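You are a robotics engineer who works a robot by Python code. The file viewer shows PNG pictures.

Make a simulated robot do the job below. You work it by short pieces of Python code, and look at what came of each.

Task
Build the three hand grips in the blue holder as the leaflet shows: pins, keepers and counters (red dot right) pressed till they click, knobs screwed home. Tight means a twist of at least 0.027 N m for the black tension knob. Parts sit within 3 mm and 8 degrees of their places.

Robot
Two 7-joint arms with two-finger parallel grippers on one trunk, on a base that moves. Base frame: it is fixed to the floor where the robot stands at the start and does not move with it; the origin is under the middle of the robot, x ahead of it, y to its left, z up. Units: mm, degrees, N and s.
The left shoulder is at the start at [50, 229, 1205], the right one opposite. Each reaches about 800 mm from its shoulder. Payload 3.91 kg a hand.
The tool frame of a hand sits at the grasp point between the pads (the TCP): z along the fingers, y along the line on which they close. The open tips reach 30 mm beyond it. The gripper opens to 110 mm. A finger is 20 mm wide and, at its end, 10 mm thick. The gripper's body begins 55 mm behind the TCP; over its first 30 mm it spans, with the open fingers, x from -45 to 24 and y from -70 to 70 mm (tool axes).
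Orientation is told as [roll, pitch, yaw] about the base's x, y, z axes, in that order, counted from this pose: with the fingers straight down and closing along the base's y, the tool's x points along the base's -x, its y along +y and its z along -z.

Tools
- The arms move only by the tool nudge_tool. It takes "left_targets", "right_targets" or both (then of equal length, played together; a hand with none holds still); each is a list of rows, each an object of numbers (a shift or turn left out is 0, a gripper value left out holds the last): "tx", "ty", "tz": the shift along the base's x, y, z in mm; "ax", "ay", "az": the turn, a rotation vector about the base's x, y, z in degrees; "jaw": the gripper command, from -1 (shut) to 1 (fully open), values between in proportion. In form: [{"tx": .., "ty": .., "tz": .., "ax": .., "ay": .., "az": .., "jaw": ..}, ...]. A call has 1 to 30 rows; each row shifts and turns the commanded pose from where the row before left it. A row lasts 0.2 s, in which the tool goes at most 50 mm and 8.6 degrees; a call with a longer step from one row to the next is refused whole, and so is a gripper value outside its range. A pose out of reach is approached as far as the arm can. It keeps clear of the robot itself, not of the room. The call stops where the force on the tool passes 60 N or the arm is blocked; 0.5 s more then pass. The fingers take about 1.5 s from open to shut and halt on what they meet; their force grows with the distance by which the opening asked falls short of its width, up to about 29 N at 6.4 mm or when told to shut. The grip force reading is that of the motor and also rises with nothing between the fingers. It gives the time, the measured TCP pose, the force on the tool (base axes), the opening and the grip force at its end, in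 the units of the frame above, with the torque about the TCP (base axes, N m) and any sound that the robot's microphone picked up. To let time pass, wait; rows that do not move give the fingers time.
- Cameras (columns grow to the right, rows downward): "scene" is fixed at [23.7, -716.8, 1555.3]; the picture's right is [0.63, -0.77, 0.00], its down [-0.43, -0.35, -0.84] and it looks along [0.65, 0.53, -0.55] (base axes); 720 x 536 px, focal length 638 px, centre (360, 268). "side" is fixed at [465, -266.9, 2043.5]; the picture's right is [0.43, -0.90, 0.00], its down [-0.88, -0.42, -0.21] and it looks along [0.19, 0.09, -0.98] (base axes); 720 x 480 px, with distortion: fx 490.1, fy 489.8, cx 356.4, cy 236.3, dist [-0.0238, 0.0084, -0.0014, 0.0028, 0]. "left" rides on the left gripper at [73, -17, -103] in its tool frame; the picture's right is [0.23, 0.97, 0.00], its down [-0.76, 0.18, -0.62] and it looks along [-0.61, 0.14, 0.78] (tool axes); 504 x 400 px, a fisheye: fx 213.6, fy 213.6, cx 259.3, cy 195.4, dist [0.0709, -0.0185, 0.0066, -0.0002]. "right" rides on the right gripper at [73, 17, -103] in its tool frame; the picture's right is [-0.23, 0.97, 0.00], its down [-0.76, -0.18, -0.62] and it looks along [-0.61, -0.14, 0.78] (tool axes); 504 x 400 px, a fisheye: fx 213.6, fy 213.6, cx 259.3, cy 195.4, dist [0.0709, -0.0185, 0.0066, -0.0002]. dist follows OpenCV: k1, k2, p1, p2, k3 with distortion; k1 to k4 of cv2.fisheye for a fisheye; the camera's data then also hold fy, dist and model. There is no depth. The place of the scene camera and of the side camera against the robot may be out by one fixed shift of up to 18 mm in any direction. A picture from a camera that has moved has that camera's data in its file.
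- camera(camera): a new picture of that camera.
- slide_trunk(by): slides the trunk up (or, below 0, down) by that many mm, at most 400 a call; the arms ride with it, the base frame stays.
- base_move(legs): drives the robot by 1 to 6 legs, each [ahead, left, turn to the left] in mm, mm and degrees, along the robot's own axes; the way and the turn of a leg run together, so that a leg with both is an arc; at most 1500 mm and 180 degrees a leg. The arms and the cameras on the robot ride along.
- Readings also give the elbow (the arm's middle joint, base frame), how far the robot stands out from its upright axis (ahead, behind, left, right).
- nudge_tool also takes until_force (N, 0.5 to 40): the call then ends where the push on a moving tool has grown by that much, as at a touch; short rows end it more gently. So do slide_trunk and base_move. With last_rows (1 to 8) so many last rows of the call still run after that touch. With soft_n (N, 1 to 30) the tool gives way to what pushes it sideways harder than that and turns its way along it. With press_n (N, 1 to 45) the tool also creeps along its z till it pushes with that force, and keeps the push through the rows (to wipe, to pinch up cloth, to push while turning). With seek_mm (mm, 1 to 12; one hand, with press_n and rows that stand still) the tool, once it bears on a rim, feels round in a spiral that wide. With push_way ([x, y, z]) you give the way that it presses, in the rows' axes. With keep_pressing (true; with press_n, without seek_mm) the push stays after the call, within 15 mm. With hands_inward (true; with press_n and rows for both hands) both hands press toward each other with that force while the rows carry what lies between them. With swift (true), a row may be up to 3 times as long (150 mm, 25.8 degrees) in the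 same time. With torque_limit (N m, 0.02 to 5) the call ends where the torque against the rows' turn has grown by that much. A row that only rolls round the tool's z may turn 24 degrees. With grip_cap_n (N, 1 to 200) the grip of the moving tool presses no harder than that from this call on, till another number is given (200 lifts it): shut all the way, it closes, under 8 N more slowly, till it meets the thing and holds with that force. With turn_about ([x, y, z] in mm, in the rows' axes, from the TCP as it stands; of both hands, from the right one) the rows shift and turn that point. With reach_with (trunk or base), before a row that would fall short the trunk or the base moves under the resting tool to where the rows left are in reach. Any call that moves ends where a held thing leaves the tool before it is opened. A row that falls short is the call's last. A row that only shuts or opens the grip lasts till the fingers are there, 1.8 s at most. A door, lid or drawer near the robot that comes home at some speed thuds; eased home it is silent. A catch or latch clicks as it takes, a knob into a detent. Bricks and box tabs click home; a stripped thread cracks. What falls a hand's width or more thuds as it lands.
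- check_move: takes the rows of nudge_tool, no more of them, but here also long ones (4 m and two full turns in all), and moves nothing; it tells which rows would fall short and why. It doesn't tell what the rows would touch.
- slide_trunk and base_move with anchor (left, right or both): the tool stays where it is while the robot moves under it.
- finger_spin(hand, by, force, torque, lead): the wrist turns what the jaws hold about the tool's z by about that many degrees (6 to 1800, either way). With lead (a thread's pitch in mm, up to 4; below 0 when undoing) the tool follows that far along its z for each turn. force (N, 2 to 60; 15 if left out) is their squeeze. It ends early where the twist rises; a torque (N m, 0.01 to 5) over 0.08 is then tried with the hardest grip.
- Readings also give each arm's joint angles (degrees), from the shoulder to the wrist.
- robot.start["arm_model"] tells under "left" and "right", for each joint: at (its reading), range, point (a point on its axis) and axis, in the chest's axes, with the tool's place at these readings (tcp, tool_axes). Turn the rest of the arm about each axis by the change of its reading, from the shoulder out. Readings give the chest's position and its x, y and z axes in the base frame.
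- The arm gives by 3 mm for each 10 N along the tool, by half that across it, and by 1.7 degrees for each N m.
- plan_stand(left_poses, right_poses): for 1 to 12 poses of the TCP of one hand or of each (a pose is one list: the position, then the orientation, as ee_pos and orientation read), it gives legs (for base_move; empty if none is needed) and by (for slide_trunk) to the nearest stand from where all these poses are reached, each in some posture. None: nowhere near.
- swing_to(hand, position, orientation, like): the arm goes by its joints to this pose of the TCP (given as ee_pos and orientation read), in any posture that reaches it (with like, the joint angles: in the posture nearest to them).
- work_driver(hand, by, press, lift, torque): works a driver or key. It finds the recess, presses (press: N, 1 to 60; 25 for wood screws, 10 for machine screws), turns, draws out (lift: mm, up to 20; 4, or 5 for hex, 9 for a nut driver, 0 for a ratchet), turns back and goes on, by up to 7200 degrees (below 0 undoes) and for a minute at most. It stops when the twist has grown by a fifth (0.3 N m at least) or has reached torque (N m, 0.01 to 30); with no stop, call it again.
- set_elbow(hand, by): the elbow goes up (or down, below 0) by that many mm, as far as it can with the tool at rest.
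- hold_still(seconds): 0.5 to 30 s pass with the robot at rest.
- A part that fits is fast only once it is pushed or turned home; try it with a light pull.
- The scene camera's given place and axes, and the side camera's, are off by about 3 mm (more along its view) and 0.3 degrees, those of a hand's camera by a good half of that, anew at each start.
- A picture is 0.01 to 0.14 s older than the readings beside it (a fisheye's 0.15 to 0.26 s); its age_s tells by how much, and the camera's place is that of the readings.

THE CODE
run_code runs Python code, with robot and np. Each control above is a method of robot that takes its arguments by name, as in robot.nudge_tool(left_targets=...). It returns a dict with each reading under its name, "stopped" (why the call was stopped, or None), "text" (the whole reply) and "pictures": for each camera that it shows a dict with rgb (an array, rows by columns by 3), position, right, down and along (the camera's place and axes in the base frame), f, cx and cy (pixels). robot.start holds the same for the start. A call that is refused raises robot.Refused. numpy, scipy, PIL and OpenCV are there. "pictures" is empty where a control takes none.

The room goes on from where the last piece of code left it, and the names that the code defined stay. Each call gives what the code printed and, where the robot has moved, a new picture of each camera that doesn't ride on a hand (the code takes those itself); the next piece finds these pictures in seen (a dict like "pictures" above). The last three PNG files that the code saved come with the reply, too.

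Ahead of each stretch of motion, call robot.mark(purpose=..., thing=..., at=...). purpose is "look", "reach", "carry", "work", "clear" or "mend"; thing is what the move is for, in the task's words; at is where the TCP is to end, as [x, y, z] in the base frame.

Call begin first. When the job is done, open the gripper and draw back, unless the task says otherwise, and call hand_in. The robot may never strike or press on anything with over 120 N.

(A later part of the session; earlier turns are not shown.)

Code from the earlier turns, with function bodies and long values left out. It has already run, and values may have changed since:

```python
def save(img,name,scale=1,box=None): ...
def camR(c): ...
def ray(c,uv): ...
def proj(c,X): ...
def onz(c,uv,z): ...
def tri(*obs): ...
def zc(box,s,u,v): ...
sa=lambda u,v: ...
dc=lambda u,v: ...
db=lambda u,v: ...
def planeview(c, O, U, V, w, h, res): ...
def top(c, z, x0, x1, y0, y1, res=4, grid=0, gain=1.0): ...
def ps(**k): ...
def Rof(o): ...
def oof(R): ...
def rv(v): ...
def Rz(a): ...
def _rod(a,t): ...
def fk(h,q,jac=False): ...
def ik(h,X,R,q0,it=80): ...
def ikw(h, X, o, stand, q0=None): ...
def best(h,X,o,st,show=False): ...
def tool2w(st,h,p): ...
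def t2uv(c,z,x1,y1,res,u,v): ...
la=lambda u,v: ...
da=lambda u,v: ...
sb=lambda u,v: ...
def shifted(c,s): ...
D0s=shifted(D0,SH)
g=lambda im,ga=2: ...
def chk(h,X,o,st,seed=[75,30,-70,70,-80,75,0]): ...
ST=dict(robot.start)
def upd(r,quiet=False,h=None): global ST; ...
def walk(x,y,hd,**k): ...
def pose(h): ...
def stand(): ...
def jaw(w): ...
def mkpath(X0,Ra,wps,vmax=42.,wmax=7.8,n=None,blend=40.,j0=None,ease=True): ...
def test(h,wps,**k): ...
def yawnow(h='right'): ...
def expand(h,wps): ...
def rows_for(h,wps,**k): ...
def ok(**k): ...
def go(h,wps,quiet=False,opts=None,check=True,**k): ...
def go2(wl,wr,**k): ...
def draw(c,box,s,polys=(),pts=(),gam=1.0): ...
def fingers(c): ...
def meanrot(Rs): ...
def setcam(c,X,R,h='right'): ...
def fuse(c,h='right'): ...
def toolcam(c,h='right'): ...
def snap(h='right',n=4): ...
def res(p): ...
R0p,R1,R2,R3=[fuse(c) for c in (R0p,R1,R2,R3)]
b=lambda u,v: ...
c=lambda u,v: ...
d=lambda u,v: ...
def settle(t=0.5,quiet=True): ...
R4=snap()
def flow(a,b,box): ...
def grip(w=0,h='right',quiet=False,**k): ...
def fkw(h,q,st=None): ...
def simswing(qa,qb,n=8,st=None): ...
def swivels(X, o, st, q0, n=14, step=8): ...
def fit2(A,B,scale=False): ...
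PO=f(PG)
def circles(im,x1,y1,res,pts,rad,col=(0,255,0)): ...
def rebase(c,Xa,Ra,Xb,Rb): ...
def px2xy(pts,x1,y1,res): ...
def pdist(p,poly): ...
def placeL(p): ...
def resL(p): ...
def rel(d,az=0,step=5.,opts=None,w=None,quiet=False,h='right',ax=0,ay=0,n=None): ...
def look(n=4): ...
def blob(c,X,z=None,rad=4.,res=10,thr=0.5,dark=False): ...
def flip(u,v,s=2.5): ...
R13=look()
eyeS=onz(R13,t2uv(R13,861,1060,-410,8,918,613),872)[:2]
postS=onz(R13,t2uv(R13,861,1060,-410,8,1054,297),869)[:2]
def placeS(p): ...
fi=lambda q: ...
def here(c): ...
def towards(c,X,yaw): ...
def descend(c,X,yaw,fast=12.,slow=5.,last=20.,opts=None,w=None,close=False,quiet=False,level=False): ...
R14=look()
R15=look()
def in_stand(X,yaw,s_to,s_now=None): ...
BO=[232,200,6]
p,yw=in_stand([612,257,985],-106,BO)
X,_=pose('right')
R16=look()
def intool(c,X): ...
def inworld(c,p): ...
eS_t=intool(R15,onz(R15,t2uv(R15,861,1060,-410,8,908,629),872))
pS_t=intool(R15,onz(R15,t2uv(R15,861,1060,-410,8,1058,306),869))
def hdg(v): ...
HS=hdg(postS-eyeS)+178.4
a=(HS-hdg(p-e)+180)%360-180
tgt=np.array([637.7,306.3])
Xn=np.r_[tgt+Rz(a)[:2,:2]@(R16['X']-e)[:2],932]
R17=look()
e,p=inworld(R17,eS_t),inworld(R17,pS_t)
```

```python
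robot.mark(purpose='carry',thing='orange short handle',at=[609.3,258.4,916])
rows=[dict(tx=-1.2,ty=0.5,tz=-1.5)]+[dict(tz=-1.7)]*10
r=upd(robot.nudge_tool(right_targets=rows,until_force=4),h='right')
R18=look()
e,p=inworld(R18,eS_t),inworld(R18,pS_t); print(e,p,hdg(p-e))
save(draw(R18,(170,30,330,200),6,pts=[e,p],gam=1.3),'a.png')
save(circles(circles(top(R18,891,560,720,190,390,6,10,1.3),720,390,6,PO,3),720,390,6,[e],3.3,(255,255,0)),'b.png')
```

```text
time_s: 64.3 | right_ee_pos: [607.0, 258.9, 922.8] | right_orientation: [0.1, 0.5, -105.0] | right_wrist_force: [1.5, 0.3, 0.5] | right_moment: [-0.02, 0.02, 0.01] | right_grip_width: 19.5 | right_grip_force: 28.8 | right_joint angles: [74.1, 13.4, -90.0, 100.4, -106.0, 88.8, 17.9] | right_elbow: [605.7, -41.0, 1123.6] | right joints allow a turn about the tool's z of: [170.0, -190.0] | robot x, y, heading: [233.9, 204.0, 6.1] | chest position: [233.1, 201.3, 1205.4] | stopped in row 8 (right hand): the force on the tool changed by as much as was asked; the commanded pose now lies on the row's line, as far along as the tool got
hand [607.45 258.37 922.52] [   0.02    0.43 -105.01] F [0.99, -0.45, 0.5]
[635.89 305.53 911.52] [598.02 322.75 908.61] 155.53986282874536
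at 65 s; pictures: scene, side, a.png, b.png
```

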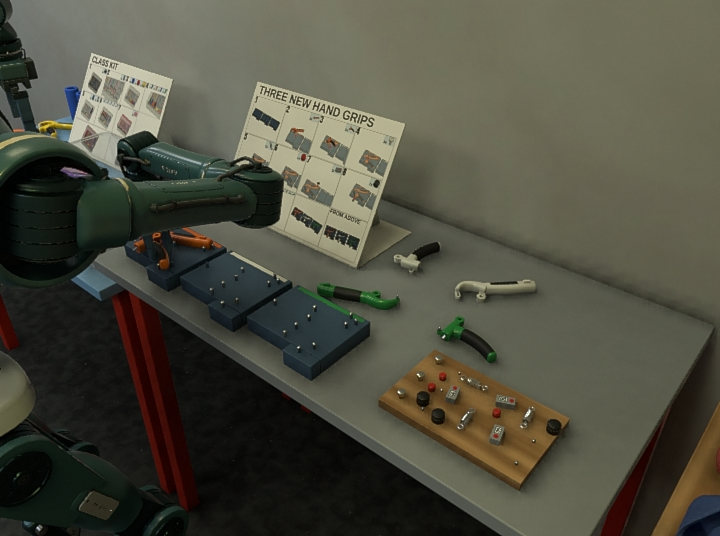

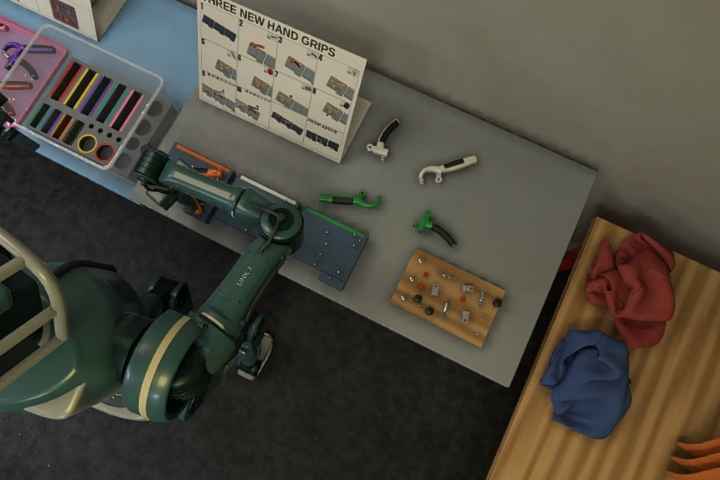

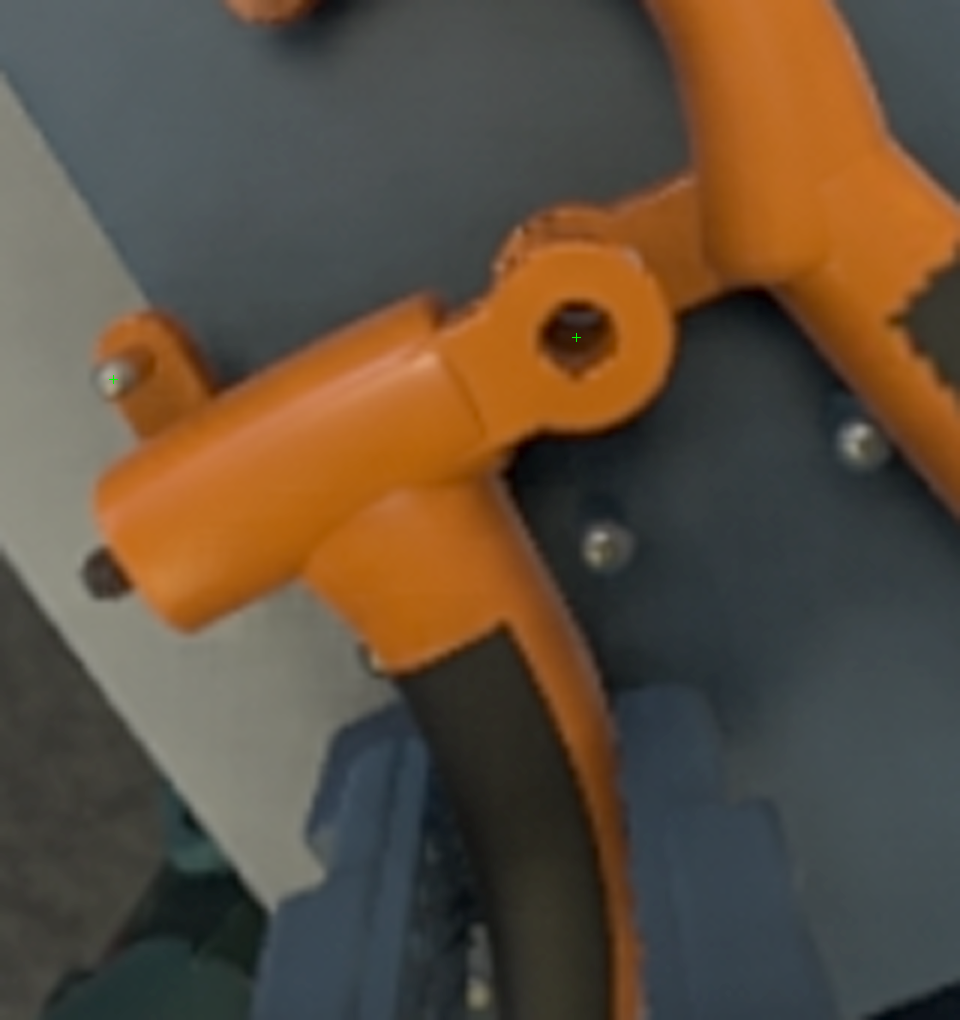

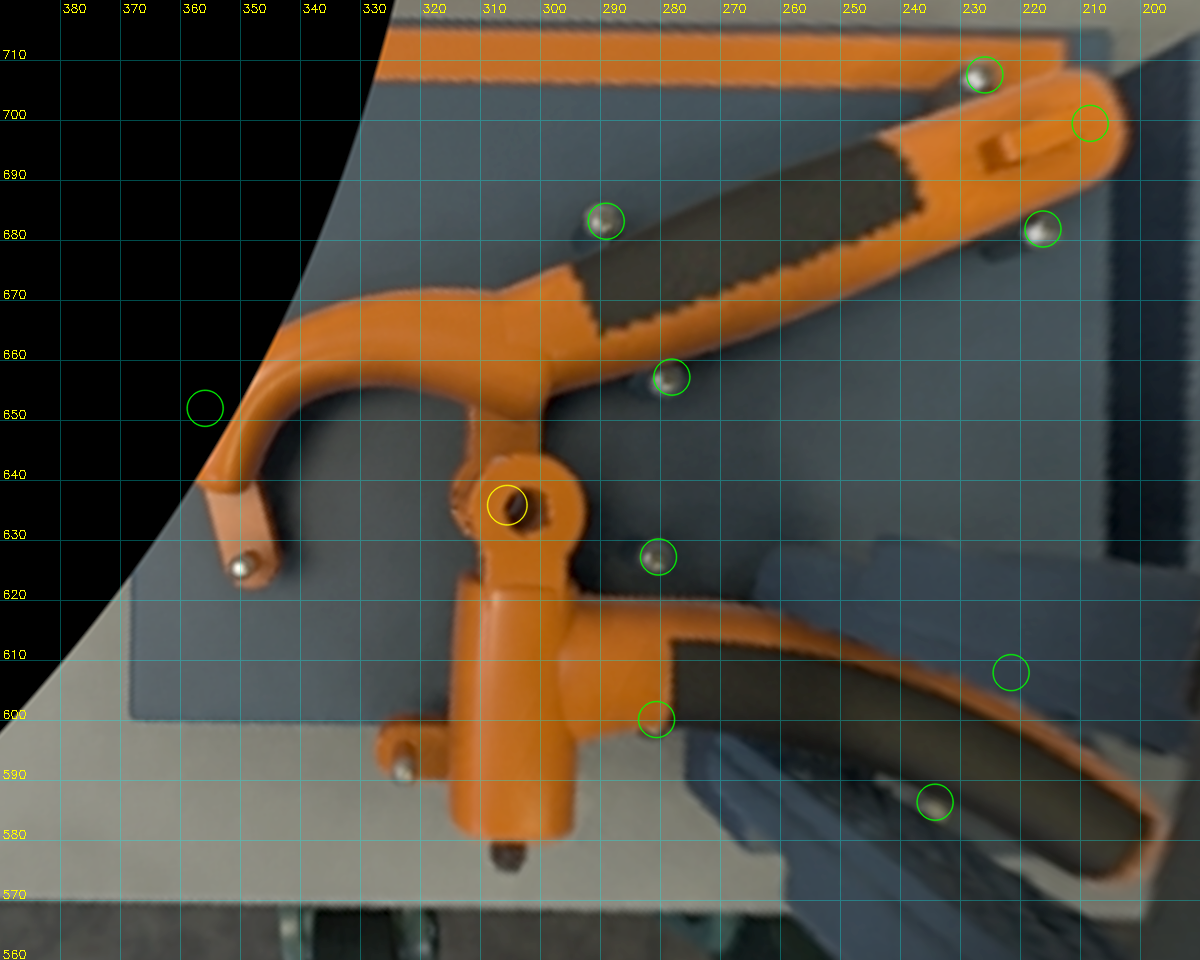

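```python
rows=[dict(tx=0.6,tz=0.),dict(tx=0.6,ty=0.1,tz=0.)]+[dict(tz=-1.4)]*6
r=upd(robot.nudge_tool(right_targets=rows,until_force=5),h='right')
R19=look()
e,p=inworld(R19,eS_t),inworld(R19,pS_t); print(e,p,hdg(p-e))
save(draw(R19,(200,50,300,130),12,pts=[e,p],gam=1.6),'a.png')
save(circles(circles(top(R19,891,560,720,190,390,6,10,1.3),720,390,6,PO,3),720,390,6,[e],3.3,(255,255,0)),'b.png')
```

```text
time_s: 66.6 | right_ee_pos: [610.1, 259.6, 915.2] | right_orientation: [0.0, 0.1, -104.9] | right_wrist_force: [0.8, -1.3, 3.7] | right_moment: [-0.2, 0.07, 0.03] | right_grip_width: 19.5 | right_grip_force: 29.1 | right_joint angles: [73.6, 13.1, -90.5, 99.5, -106.5, 88.3, 17.3] | right_elbow: [602.0, -41.7, 1118.0] | right joints allow a turn about the tool's z of: [170.0, -190.0] | robot x, y, heading: [233.9, 204.0, 6.1] | chest position: [232.9, 201.2, 1205.5]
hand [609.49 258.96 915.83] [  -0.09    0.06 -104.97] F [0.52, -0.75, 4.33]
[637.85 306.07 904.45] [599.96 323.25 901.58] 155.60734650493228
at 67 s; pictures: scene, side, a.png, b.png
```

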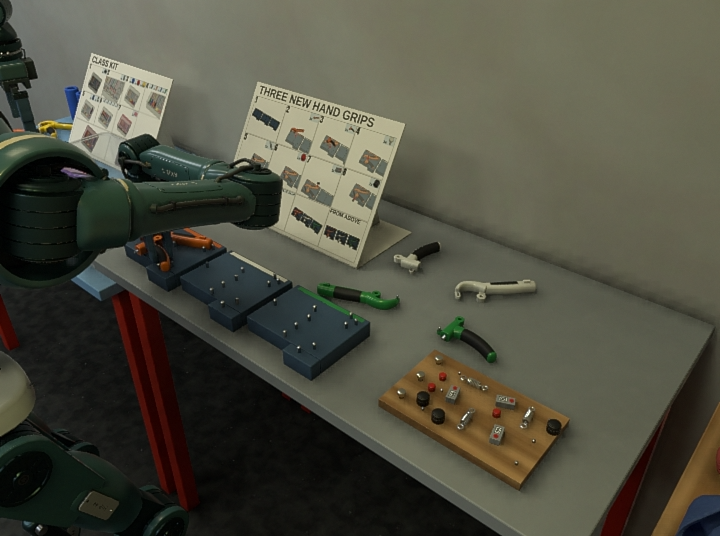

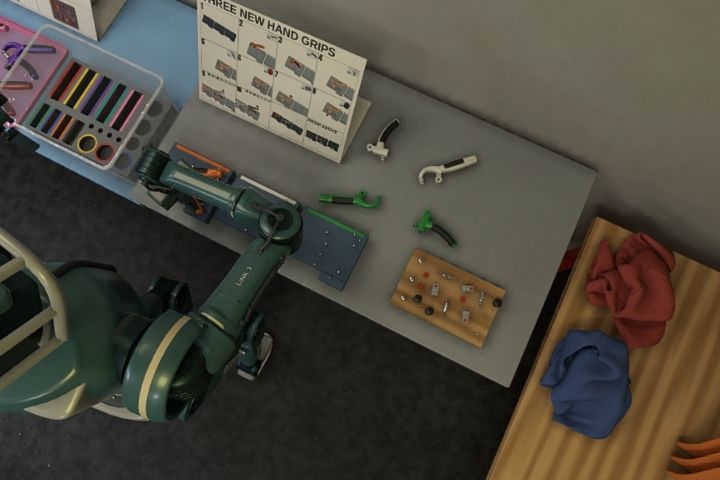

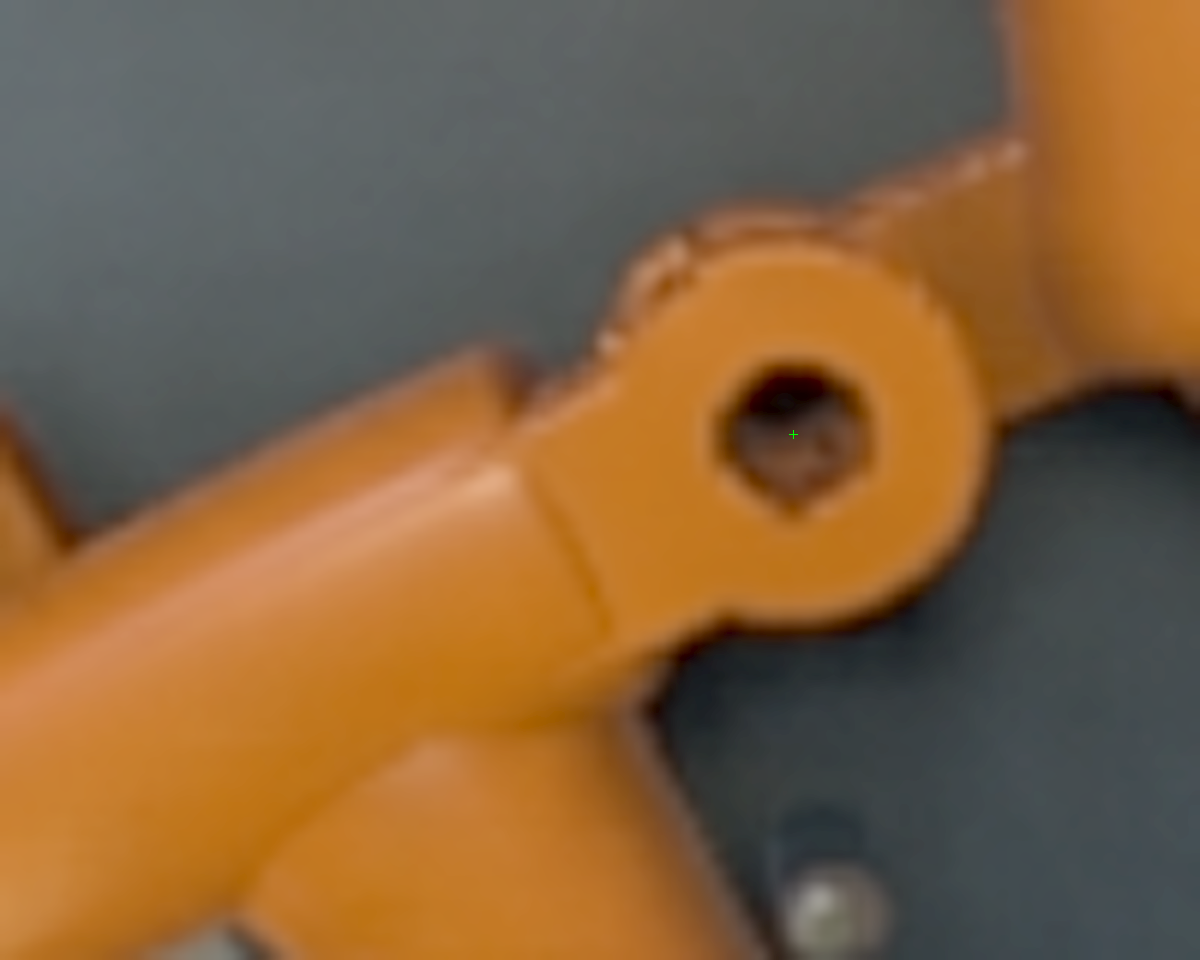

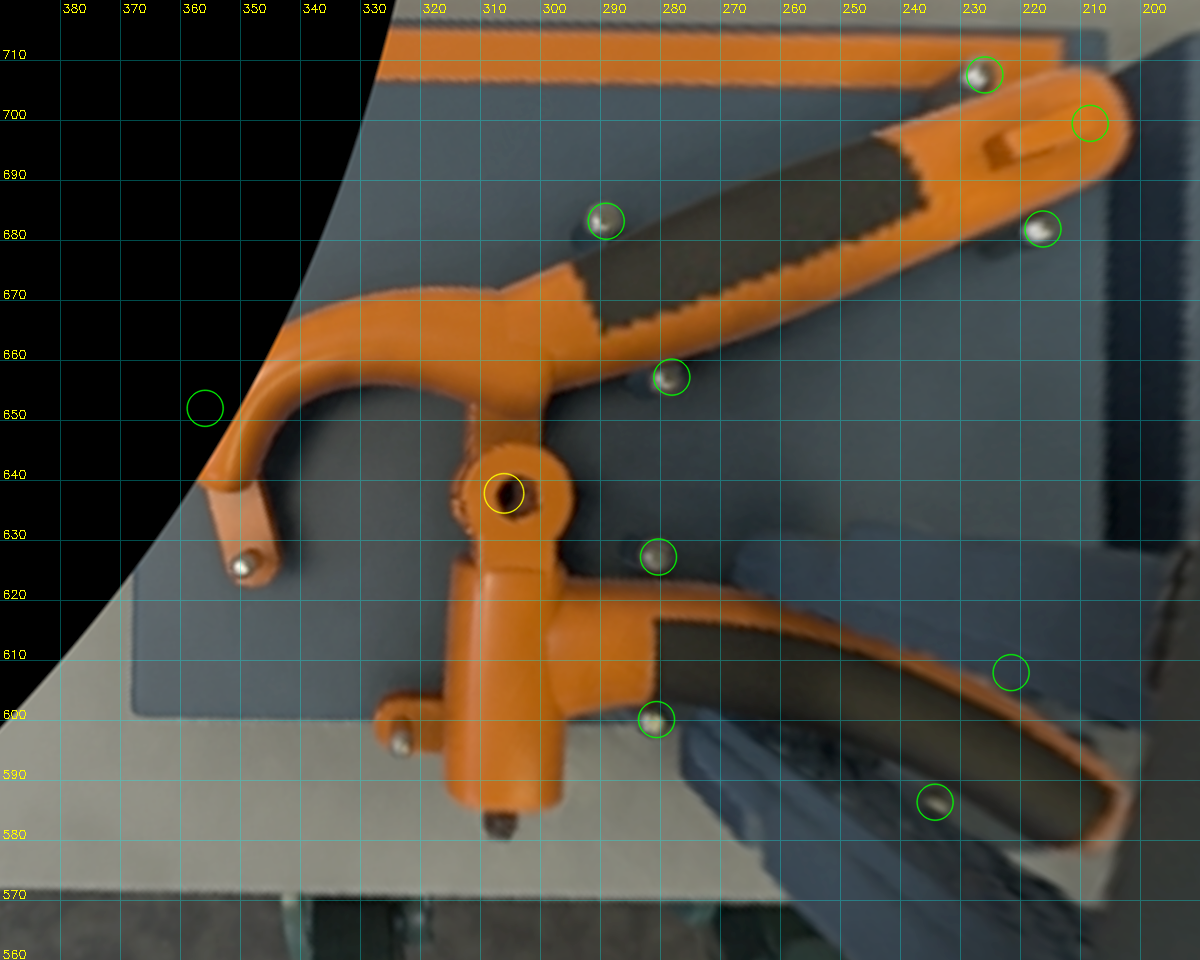

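```python
robot.mark(purpose='clear',thing='orange short handle',at=[612,255,965])
r=upd(robot.nudge_tool(right_targets=[{'tz':0.8,'jaw':jaw(33)},{'jaw':jaw(33)},{'tz':5},{'tz':12},{'tz':20}]),quiet=True)
R20=look()
robot.mark(purpose='reach',thing='pin',at=[715,-326,935])
r=go('right',[([630,180,985],[0,0,-103]),([712,-280,975],[0,0,-92]),([715,-326,940],[0,0,-90])])
R21=look()
save(circles(top(R20,903,560,720,190,390,6,10,1.3),720,390,6,[[637.8,305.7]],3.3),'a.png')
save(R21['rgb'][::-1,::-1],'b.png',2.5)
save(top(R21,875,590,750,-470,-290,7,10,1.3),'c.png')
```

```text
hand [608.89 259.34 950.62] [  -0.05    0.06 -104.95] F [-0.09, 0.22, -0.15]
time_s: 73.4 | right_ee_pos: [716.1, -323.7, 939.6] | right_orientation: [-0.1, 0.8, -90.1] | right_wrist_force: [-0.1, -0.1, 0.3] | right_moment: [0.01, 0.02, 0.0] | right_grip_width: 33.7 | right_grip_force: 0.0 | right_joint angles: [71.5, 76.9, -81.0, 71.7, -90.3, 80.2, -89.7] | right_elbow: [420.5, -306.7, 1181.4] | right joints allow a turn about the tool's z of: [260.0, -80.0] | robot x, y, heading: [233.9, 204.0, 6.1] | chest position: [231.1, 202.1, 1207.6]
hand [ 716.08 -323.69  939.41] [ -0.03   0.7  -90.23] F [-0.26, -0.18, 0.35]
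at 74 s; pictures: scene, side, a.png, b.png, c.png
```

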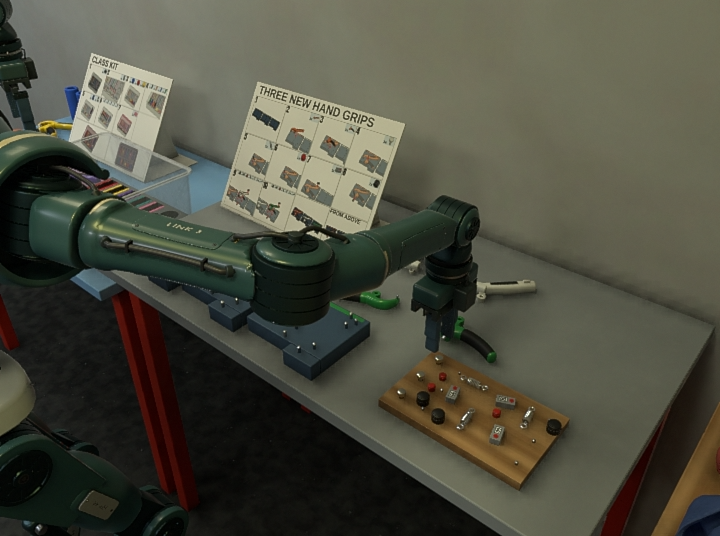

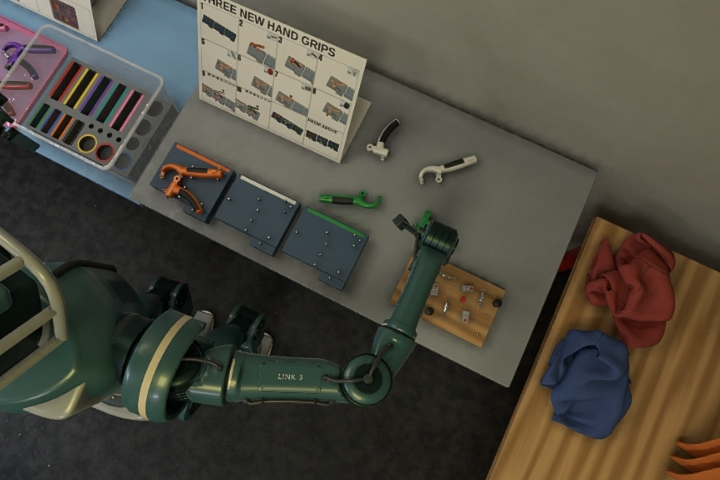

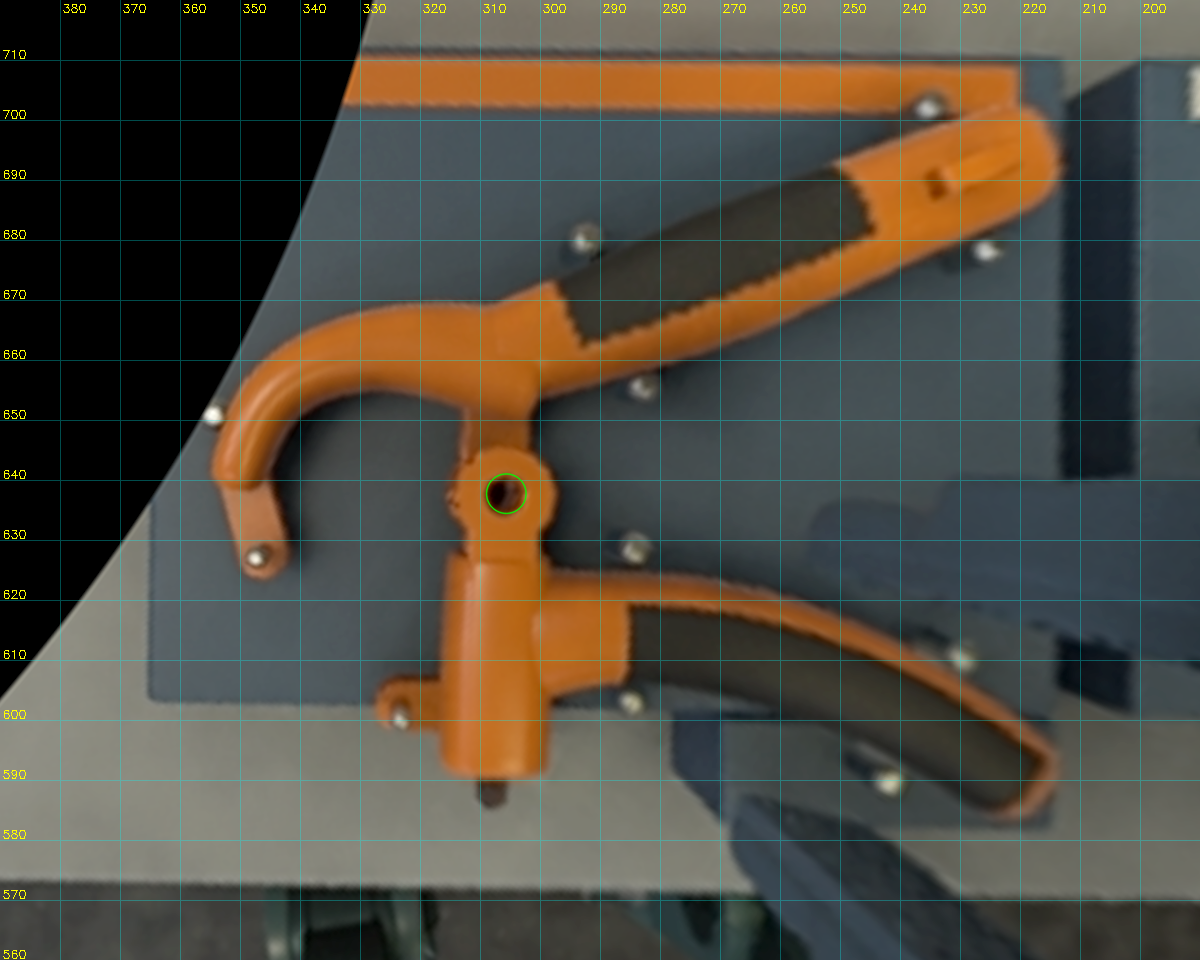

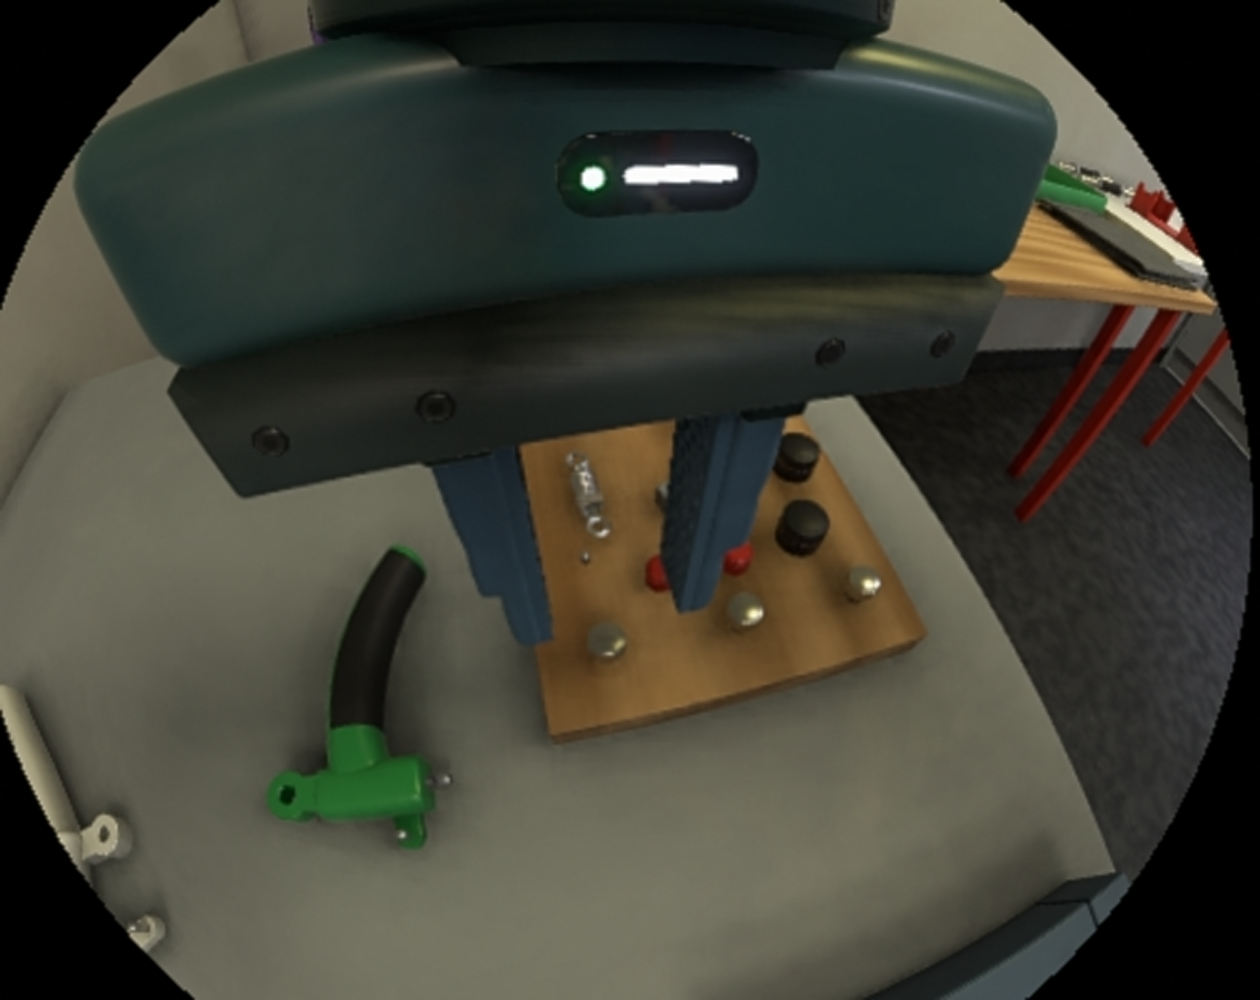

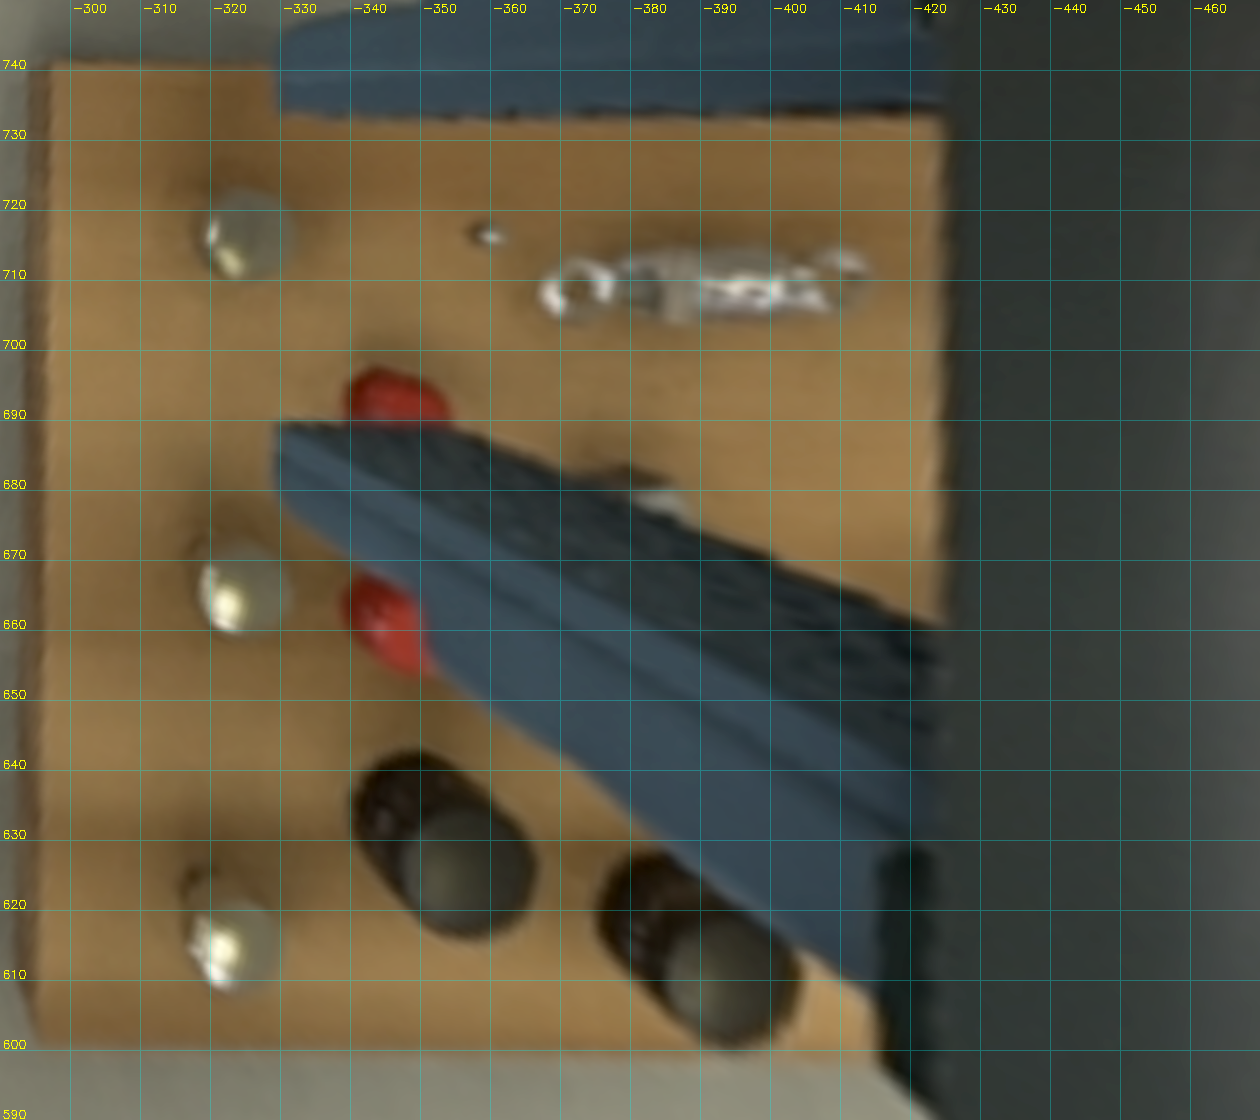

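```python
def crop3(c,X,rad,s,gam=1.4,pts=(),polys=()):
    u,v=proj(c,X); x0=int(round(u-rad)); y0=int(round(v-rad)); x0=min(max(x0,0),c['rgb'].shape[1]-2*rad); y0=min(max(y0,0),c['rgb'].shape[0]-2*rad)
    return draw(c,(x0,y0,x0+2*rad,y0+2*rad),s,gam=gam,pts=pts,polys=polys),(x0,y0)
def cyl(C,r,z0,z1):
    t=np.linspace(0,2*np.pi,33); return [np.c_[C[0]+r*np.cos(t),C[1]+r*np.sin(t),np.full(33,z)] for z in (z0,z1)]
Sm=snap('scene',8)
ims=[];
for c in (R21,R2,R4,R13,Sm,D0s):
    im,o=crop3(c,[716,-325,873],15,15); ims.append(im); print(o)
save(np.vstack([np.hstack(ims[:3]),np.hstack(ims[3:])]),'a.png')
save(draw(Sm,(385,345,505,440),11,gam=1.3),'b.png')
save(draw(R21,(125,120,285,235),8,gam=1.5),'c.png')
```

```text
(245, 127)
(153, 11)
(115, 209)
(474, 144)
(423, 343)
(405, 245)
at 74 s; pictures: a.png, b.png, c.png
```

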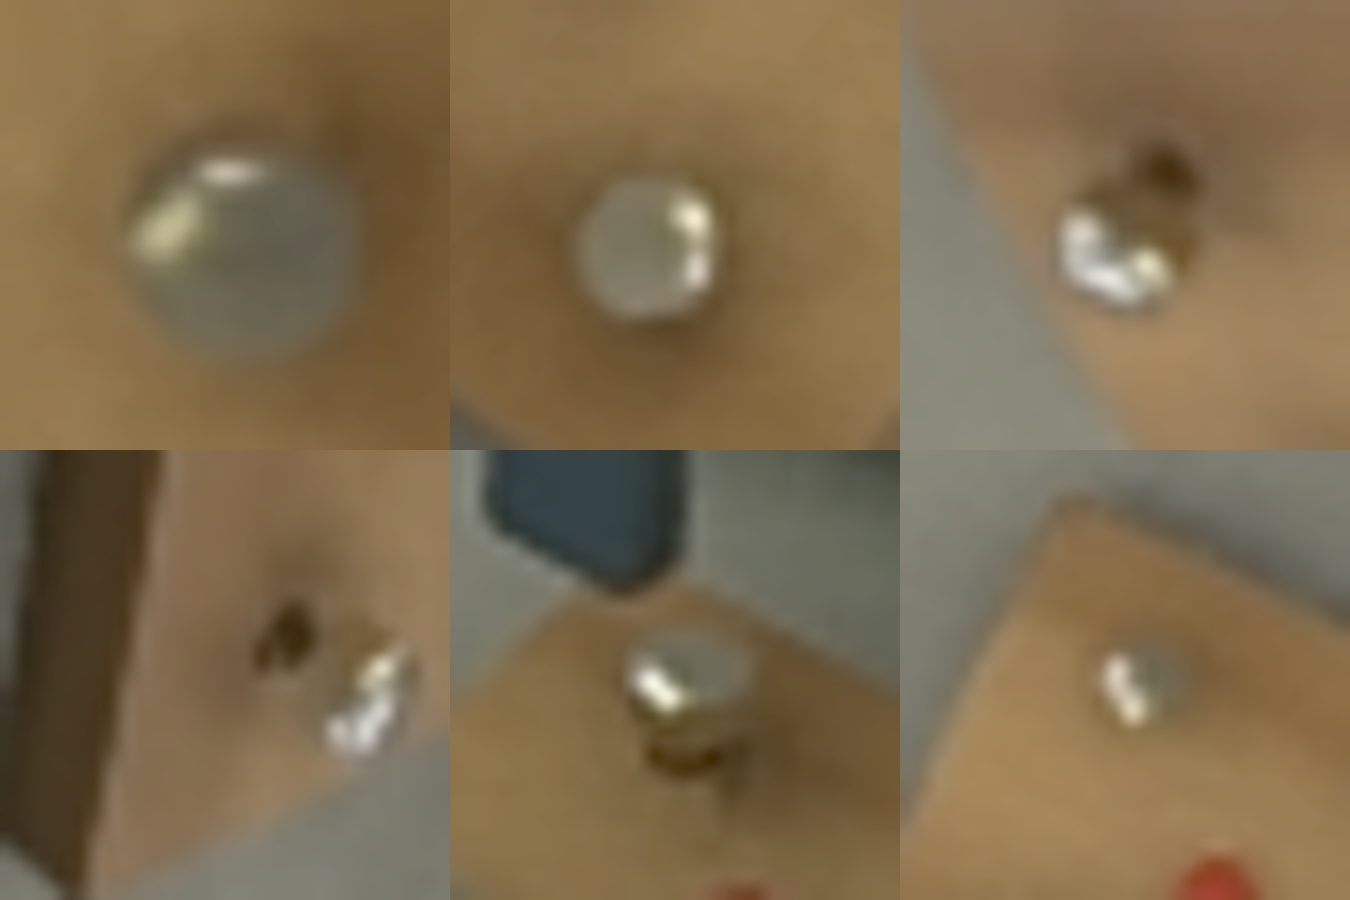

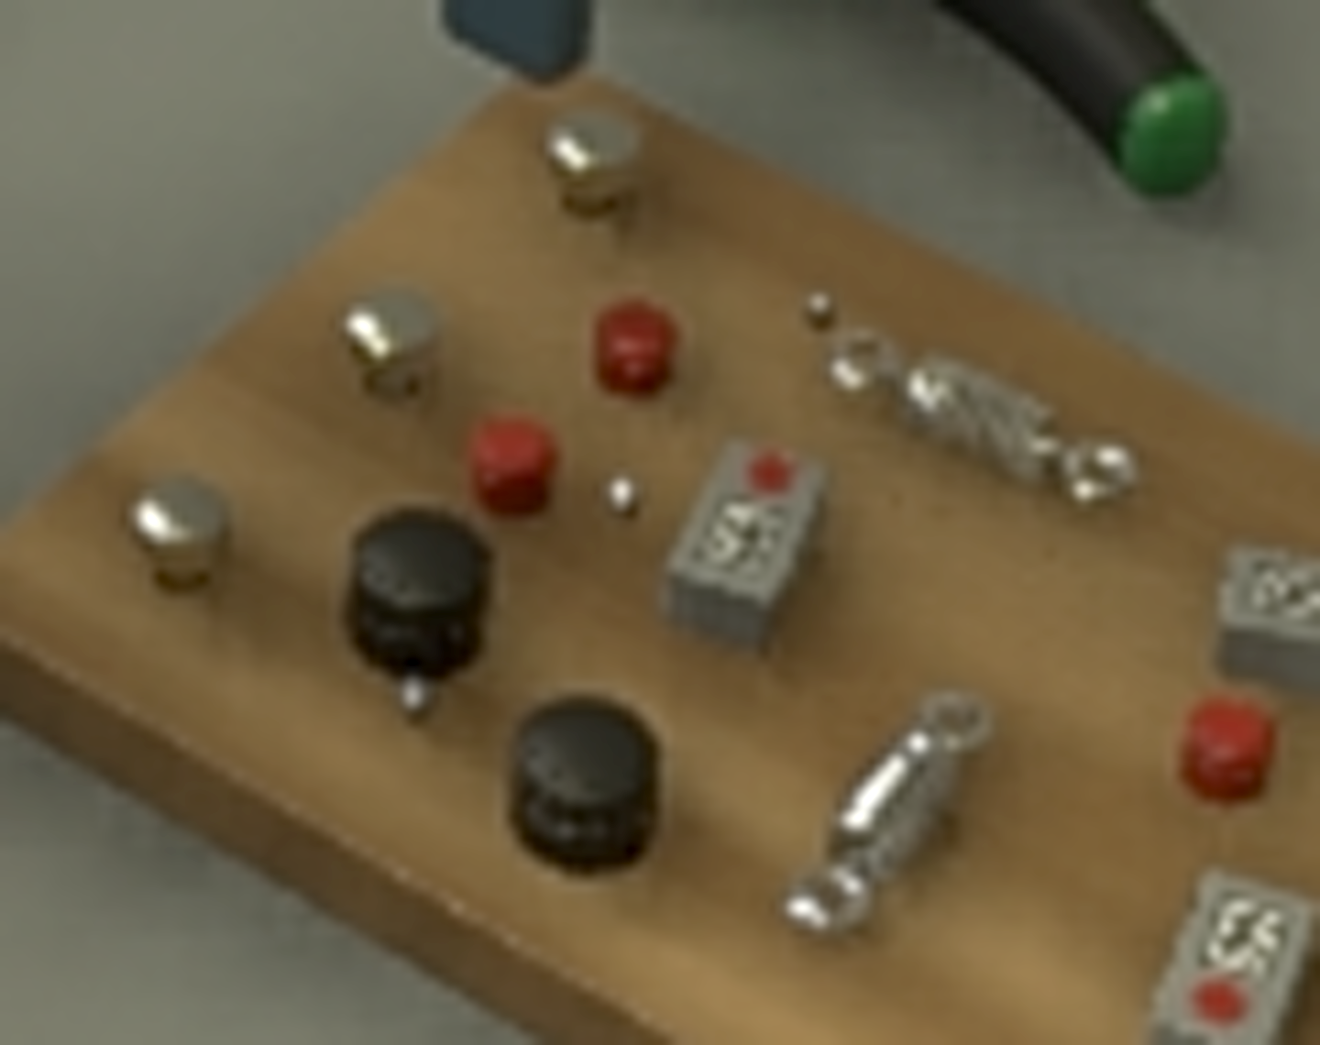

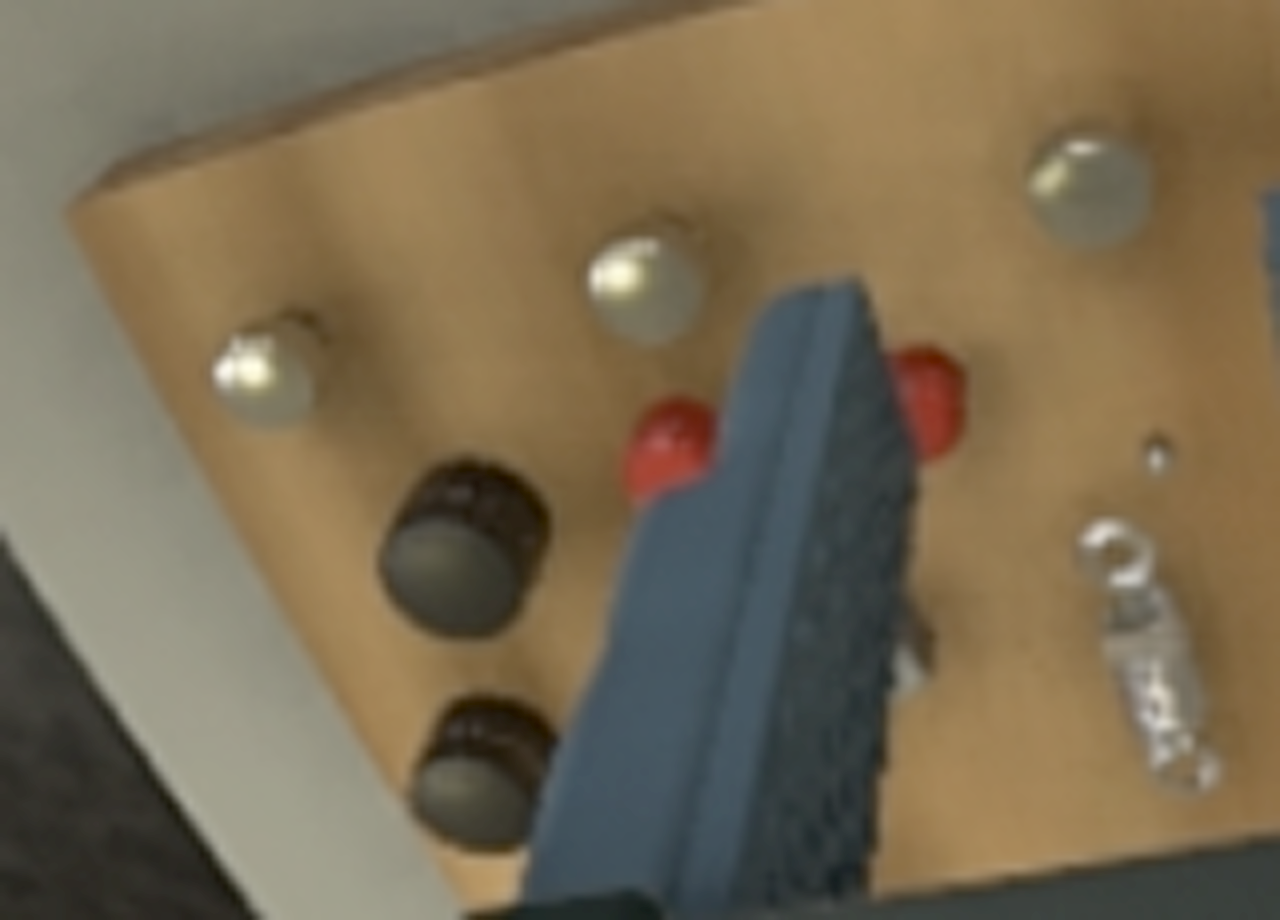

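```python
O=[(245,127),(153,11),(115,209),(474,144),(423,343),(405,245)]; CS=[R21,R2,R4,R13,Sm,D0s]
px=[(243,255),(198,248),(218,262),(372,252),(240,218),(250,233)]
ob=[(c,zc(o,15,*p)) for c,o,p in zip(CS,O,px)]
print('pin top',*tri(*ob[:4])); print('with fixed',*tri(*ob)); print('fixed only',*tri(*ob[4:]))
print('board corner',*tri((R21,flip(551,735)),(R2,flip(825,872)),(R4,flip(975,484)),(R13,flip(62,566))))
print('board corner bottom',*tri((R21,flip(557,745)),(R4,flip(968,496)),(R13,flip(76,579))))
Xp=tri(*ob[:4])[0]
ims=[]
for c in CS:
    im,o=crop3(c,[716,-325,873],15,15,polys=cyl(Xp,6.3,Xp[2]-0.5,Xp[2]-5)+cyl(Xp,3.7,863,863)); ims.append(im)
save(np.vstack([np.hstack(ims[:3]),np.hstack(ims[3:])]),'a.png')
```

```text
pin top [ 717.14 -325.34  877.35] [1.0, 1.0, 0.3, 0.2]
with fixed [ 716.58 -325.9   876.71] [1.1, 1.5, 0.6, 1.0, 1.1, 2.5]
fixed only [ 714.72 -327.36  877.84] [1.0, 1.0]
board corner [ 741.65 -301.5   862.6 ] [1.1, 0.9, 0.6, 0.7]
board corner bottom [ 740.44 -299.95  849.25] [0.1, 1.6, 1.6]
at 74 s; pictures: a.png
```

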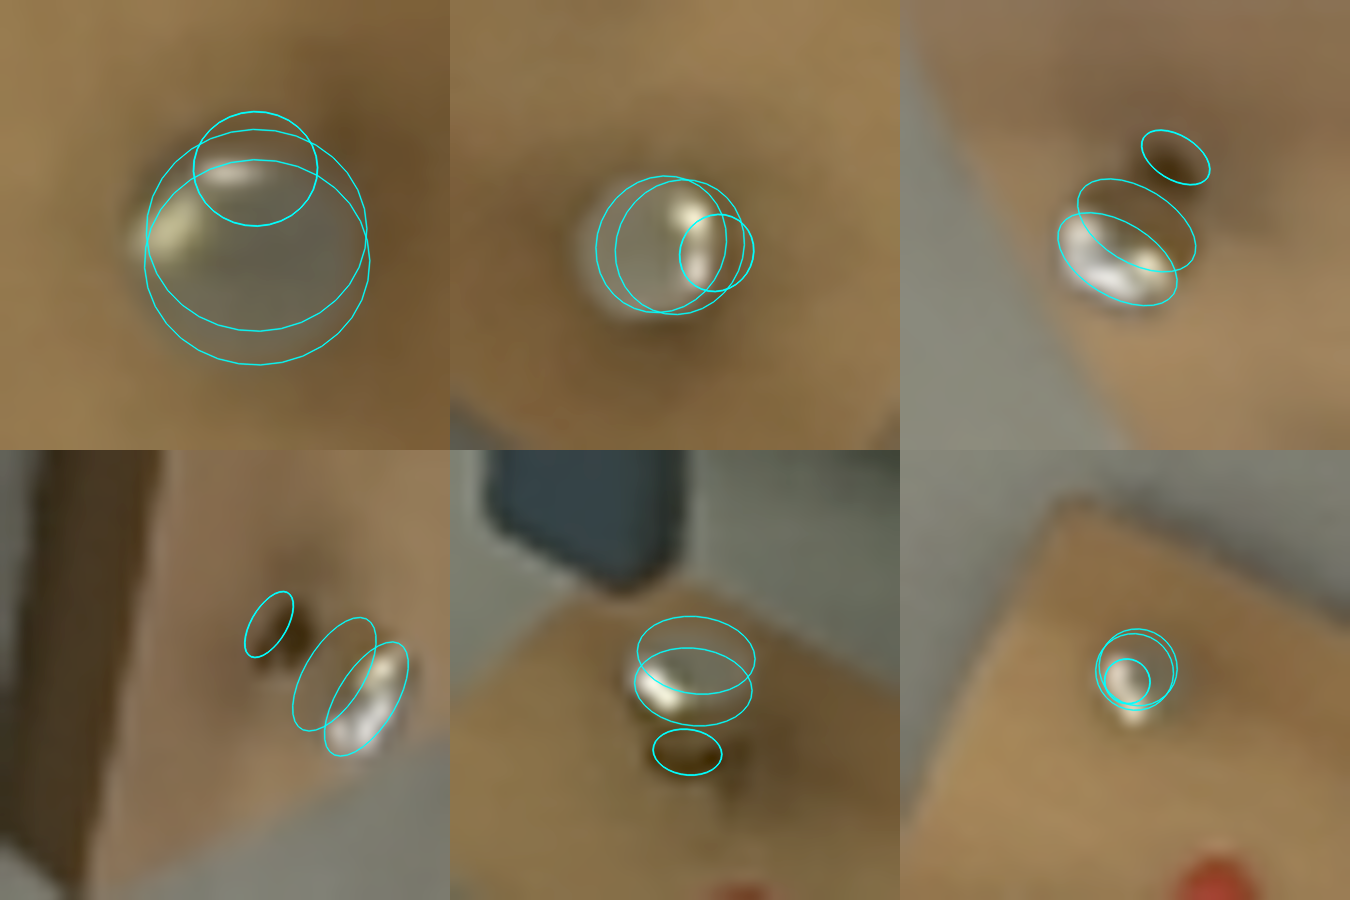

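```python
robot.mark(purpose='reach',thing='pin',at=[716.8,-325,902.5])
r=descend(R21,[716.6,-325.0,902.5],-90.2,fast=10,slow=4,last=12,w=28)
R22=look()
def tipbox(c,pad=0.):
    out=[]
    for s in (-1,1):
        y=s*(c['w']/2+pad); out.append(inworld(c,[[10,y,15],[10,y,30],[-10,y,30],[-10,y,15]]))
    return out
im,o=crop3(R22,Xp,35,16,polys=cyl(Xp,6.3,Xp[2]-0.5,Xp[2]-5)+tipbox(R22)); print(o); save(im,'a.png')
print(intool(R22,Xp))
```

```text
time_s: 75.5 | right_ee_pos: [715.8, -326.6, 904.2] | right_orientation: [-0.1, 0.7, -90.2] | right_wrist_force: [-0.2, -0.1, -0.9] | right_moment: [0.01, 0.01, -0.02] | right_grip_width: 28.3 | right_grip_force: 0.1 | right_joint angles: [67.5, 75.1, -82.1, 68.8, -89.6, 75.0, -90.8] | right_elbow: [427.7, -307.2, 1172.8] | right joints allow a turn about the tool's z of: [260.0, -80.0] | robot x, y, heading: [233.9, 204.0, 6.1] | chest position: [231.0, 202.1, 1207.6]
hand [ 715.92 -326.84  903.71] [ -0.1    0.64 -90.23] F [0.54, 0.06, 0.0]
(226, 127)
[ 1.21  1.26 26.37]
at 76 s; pictures: scene, side, a.png
```

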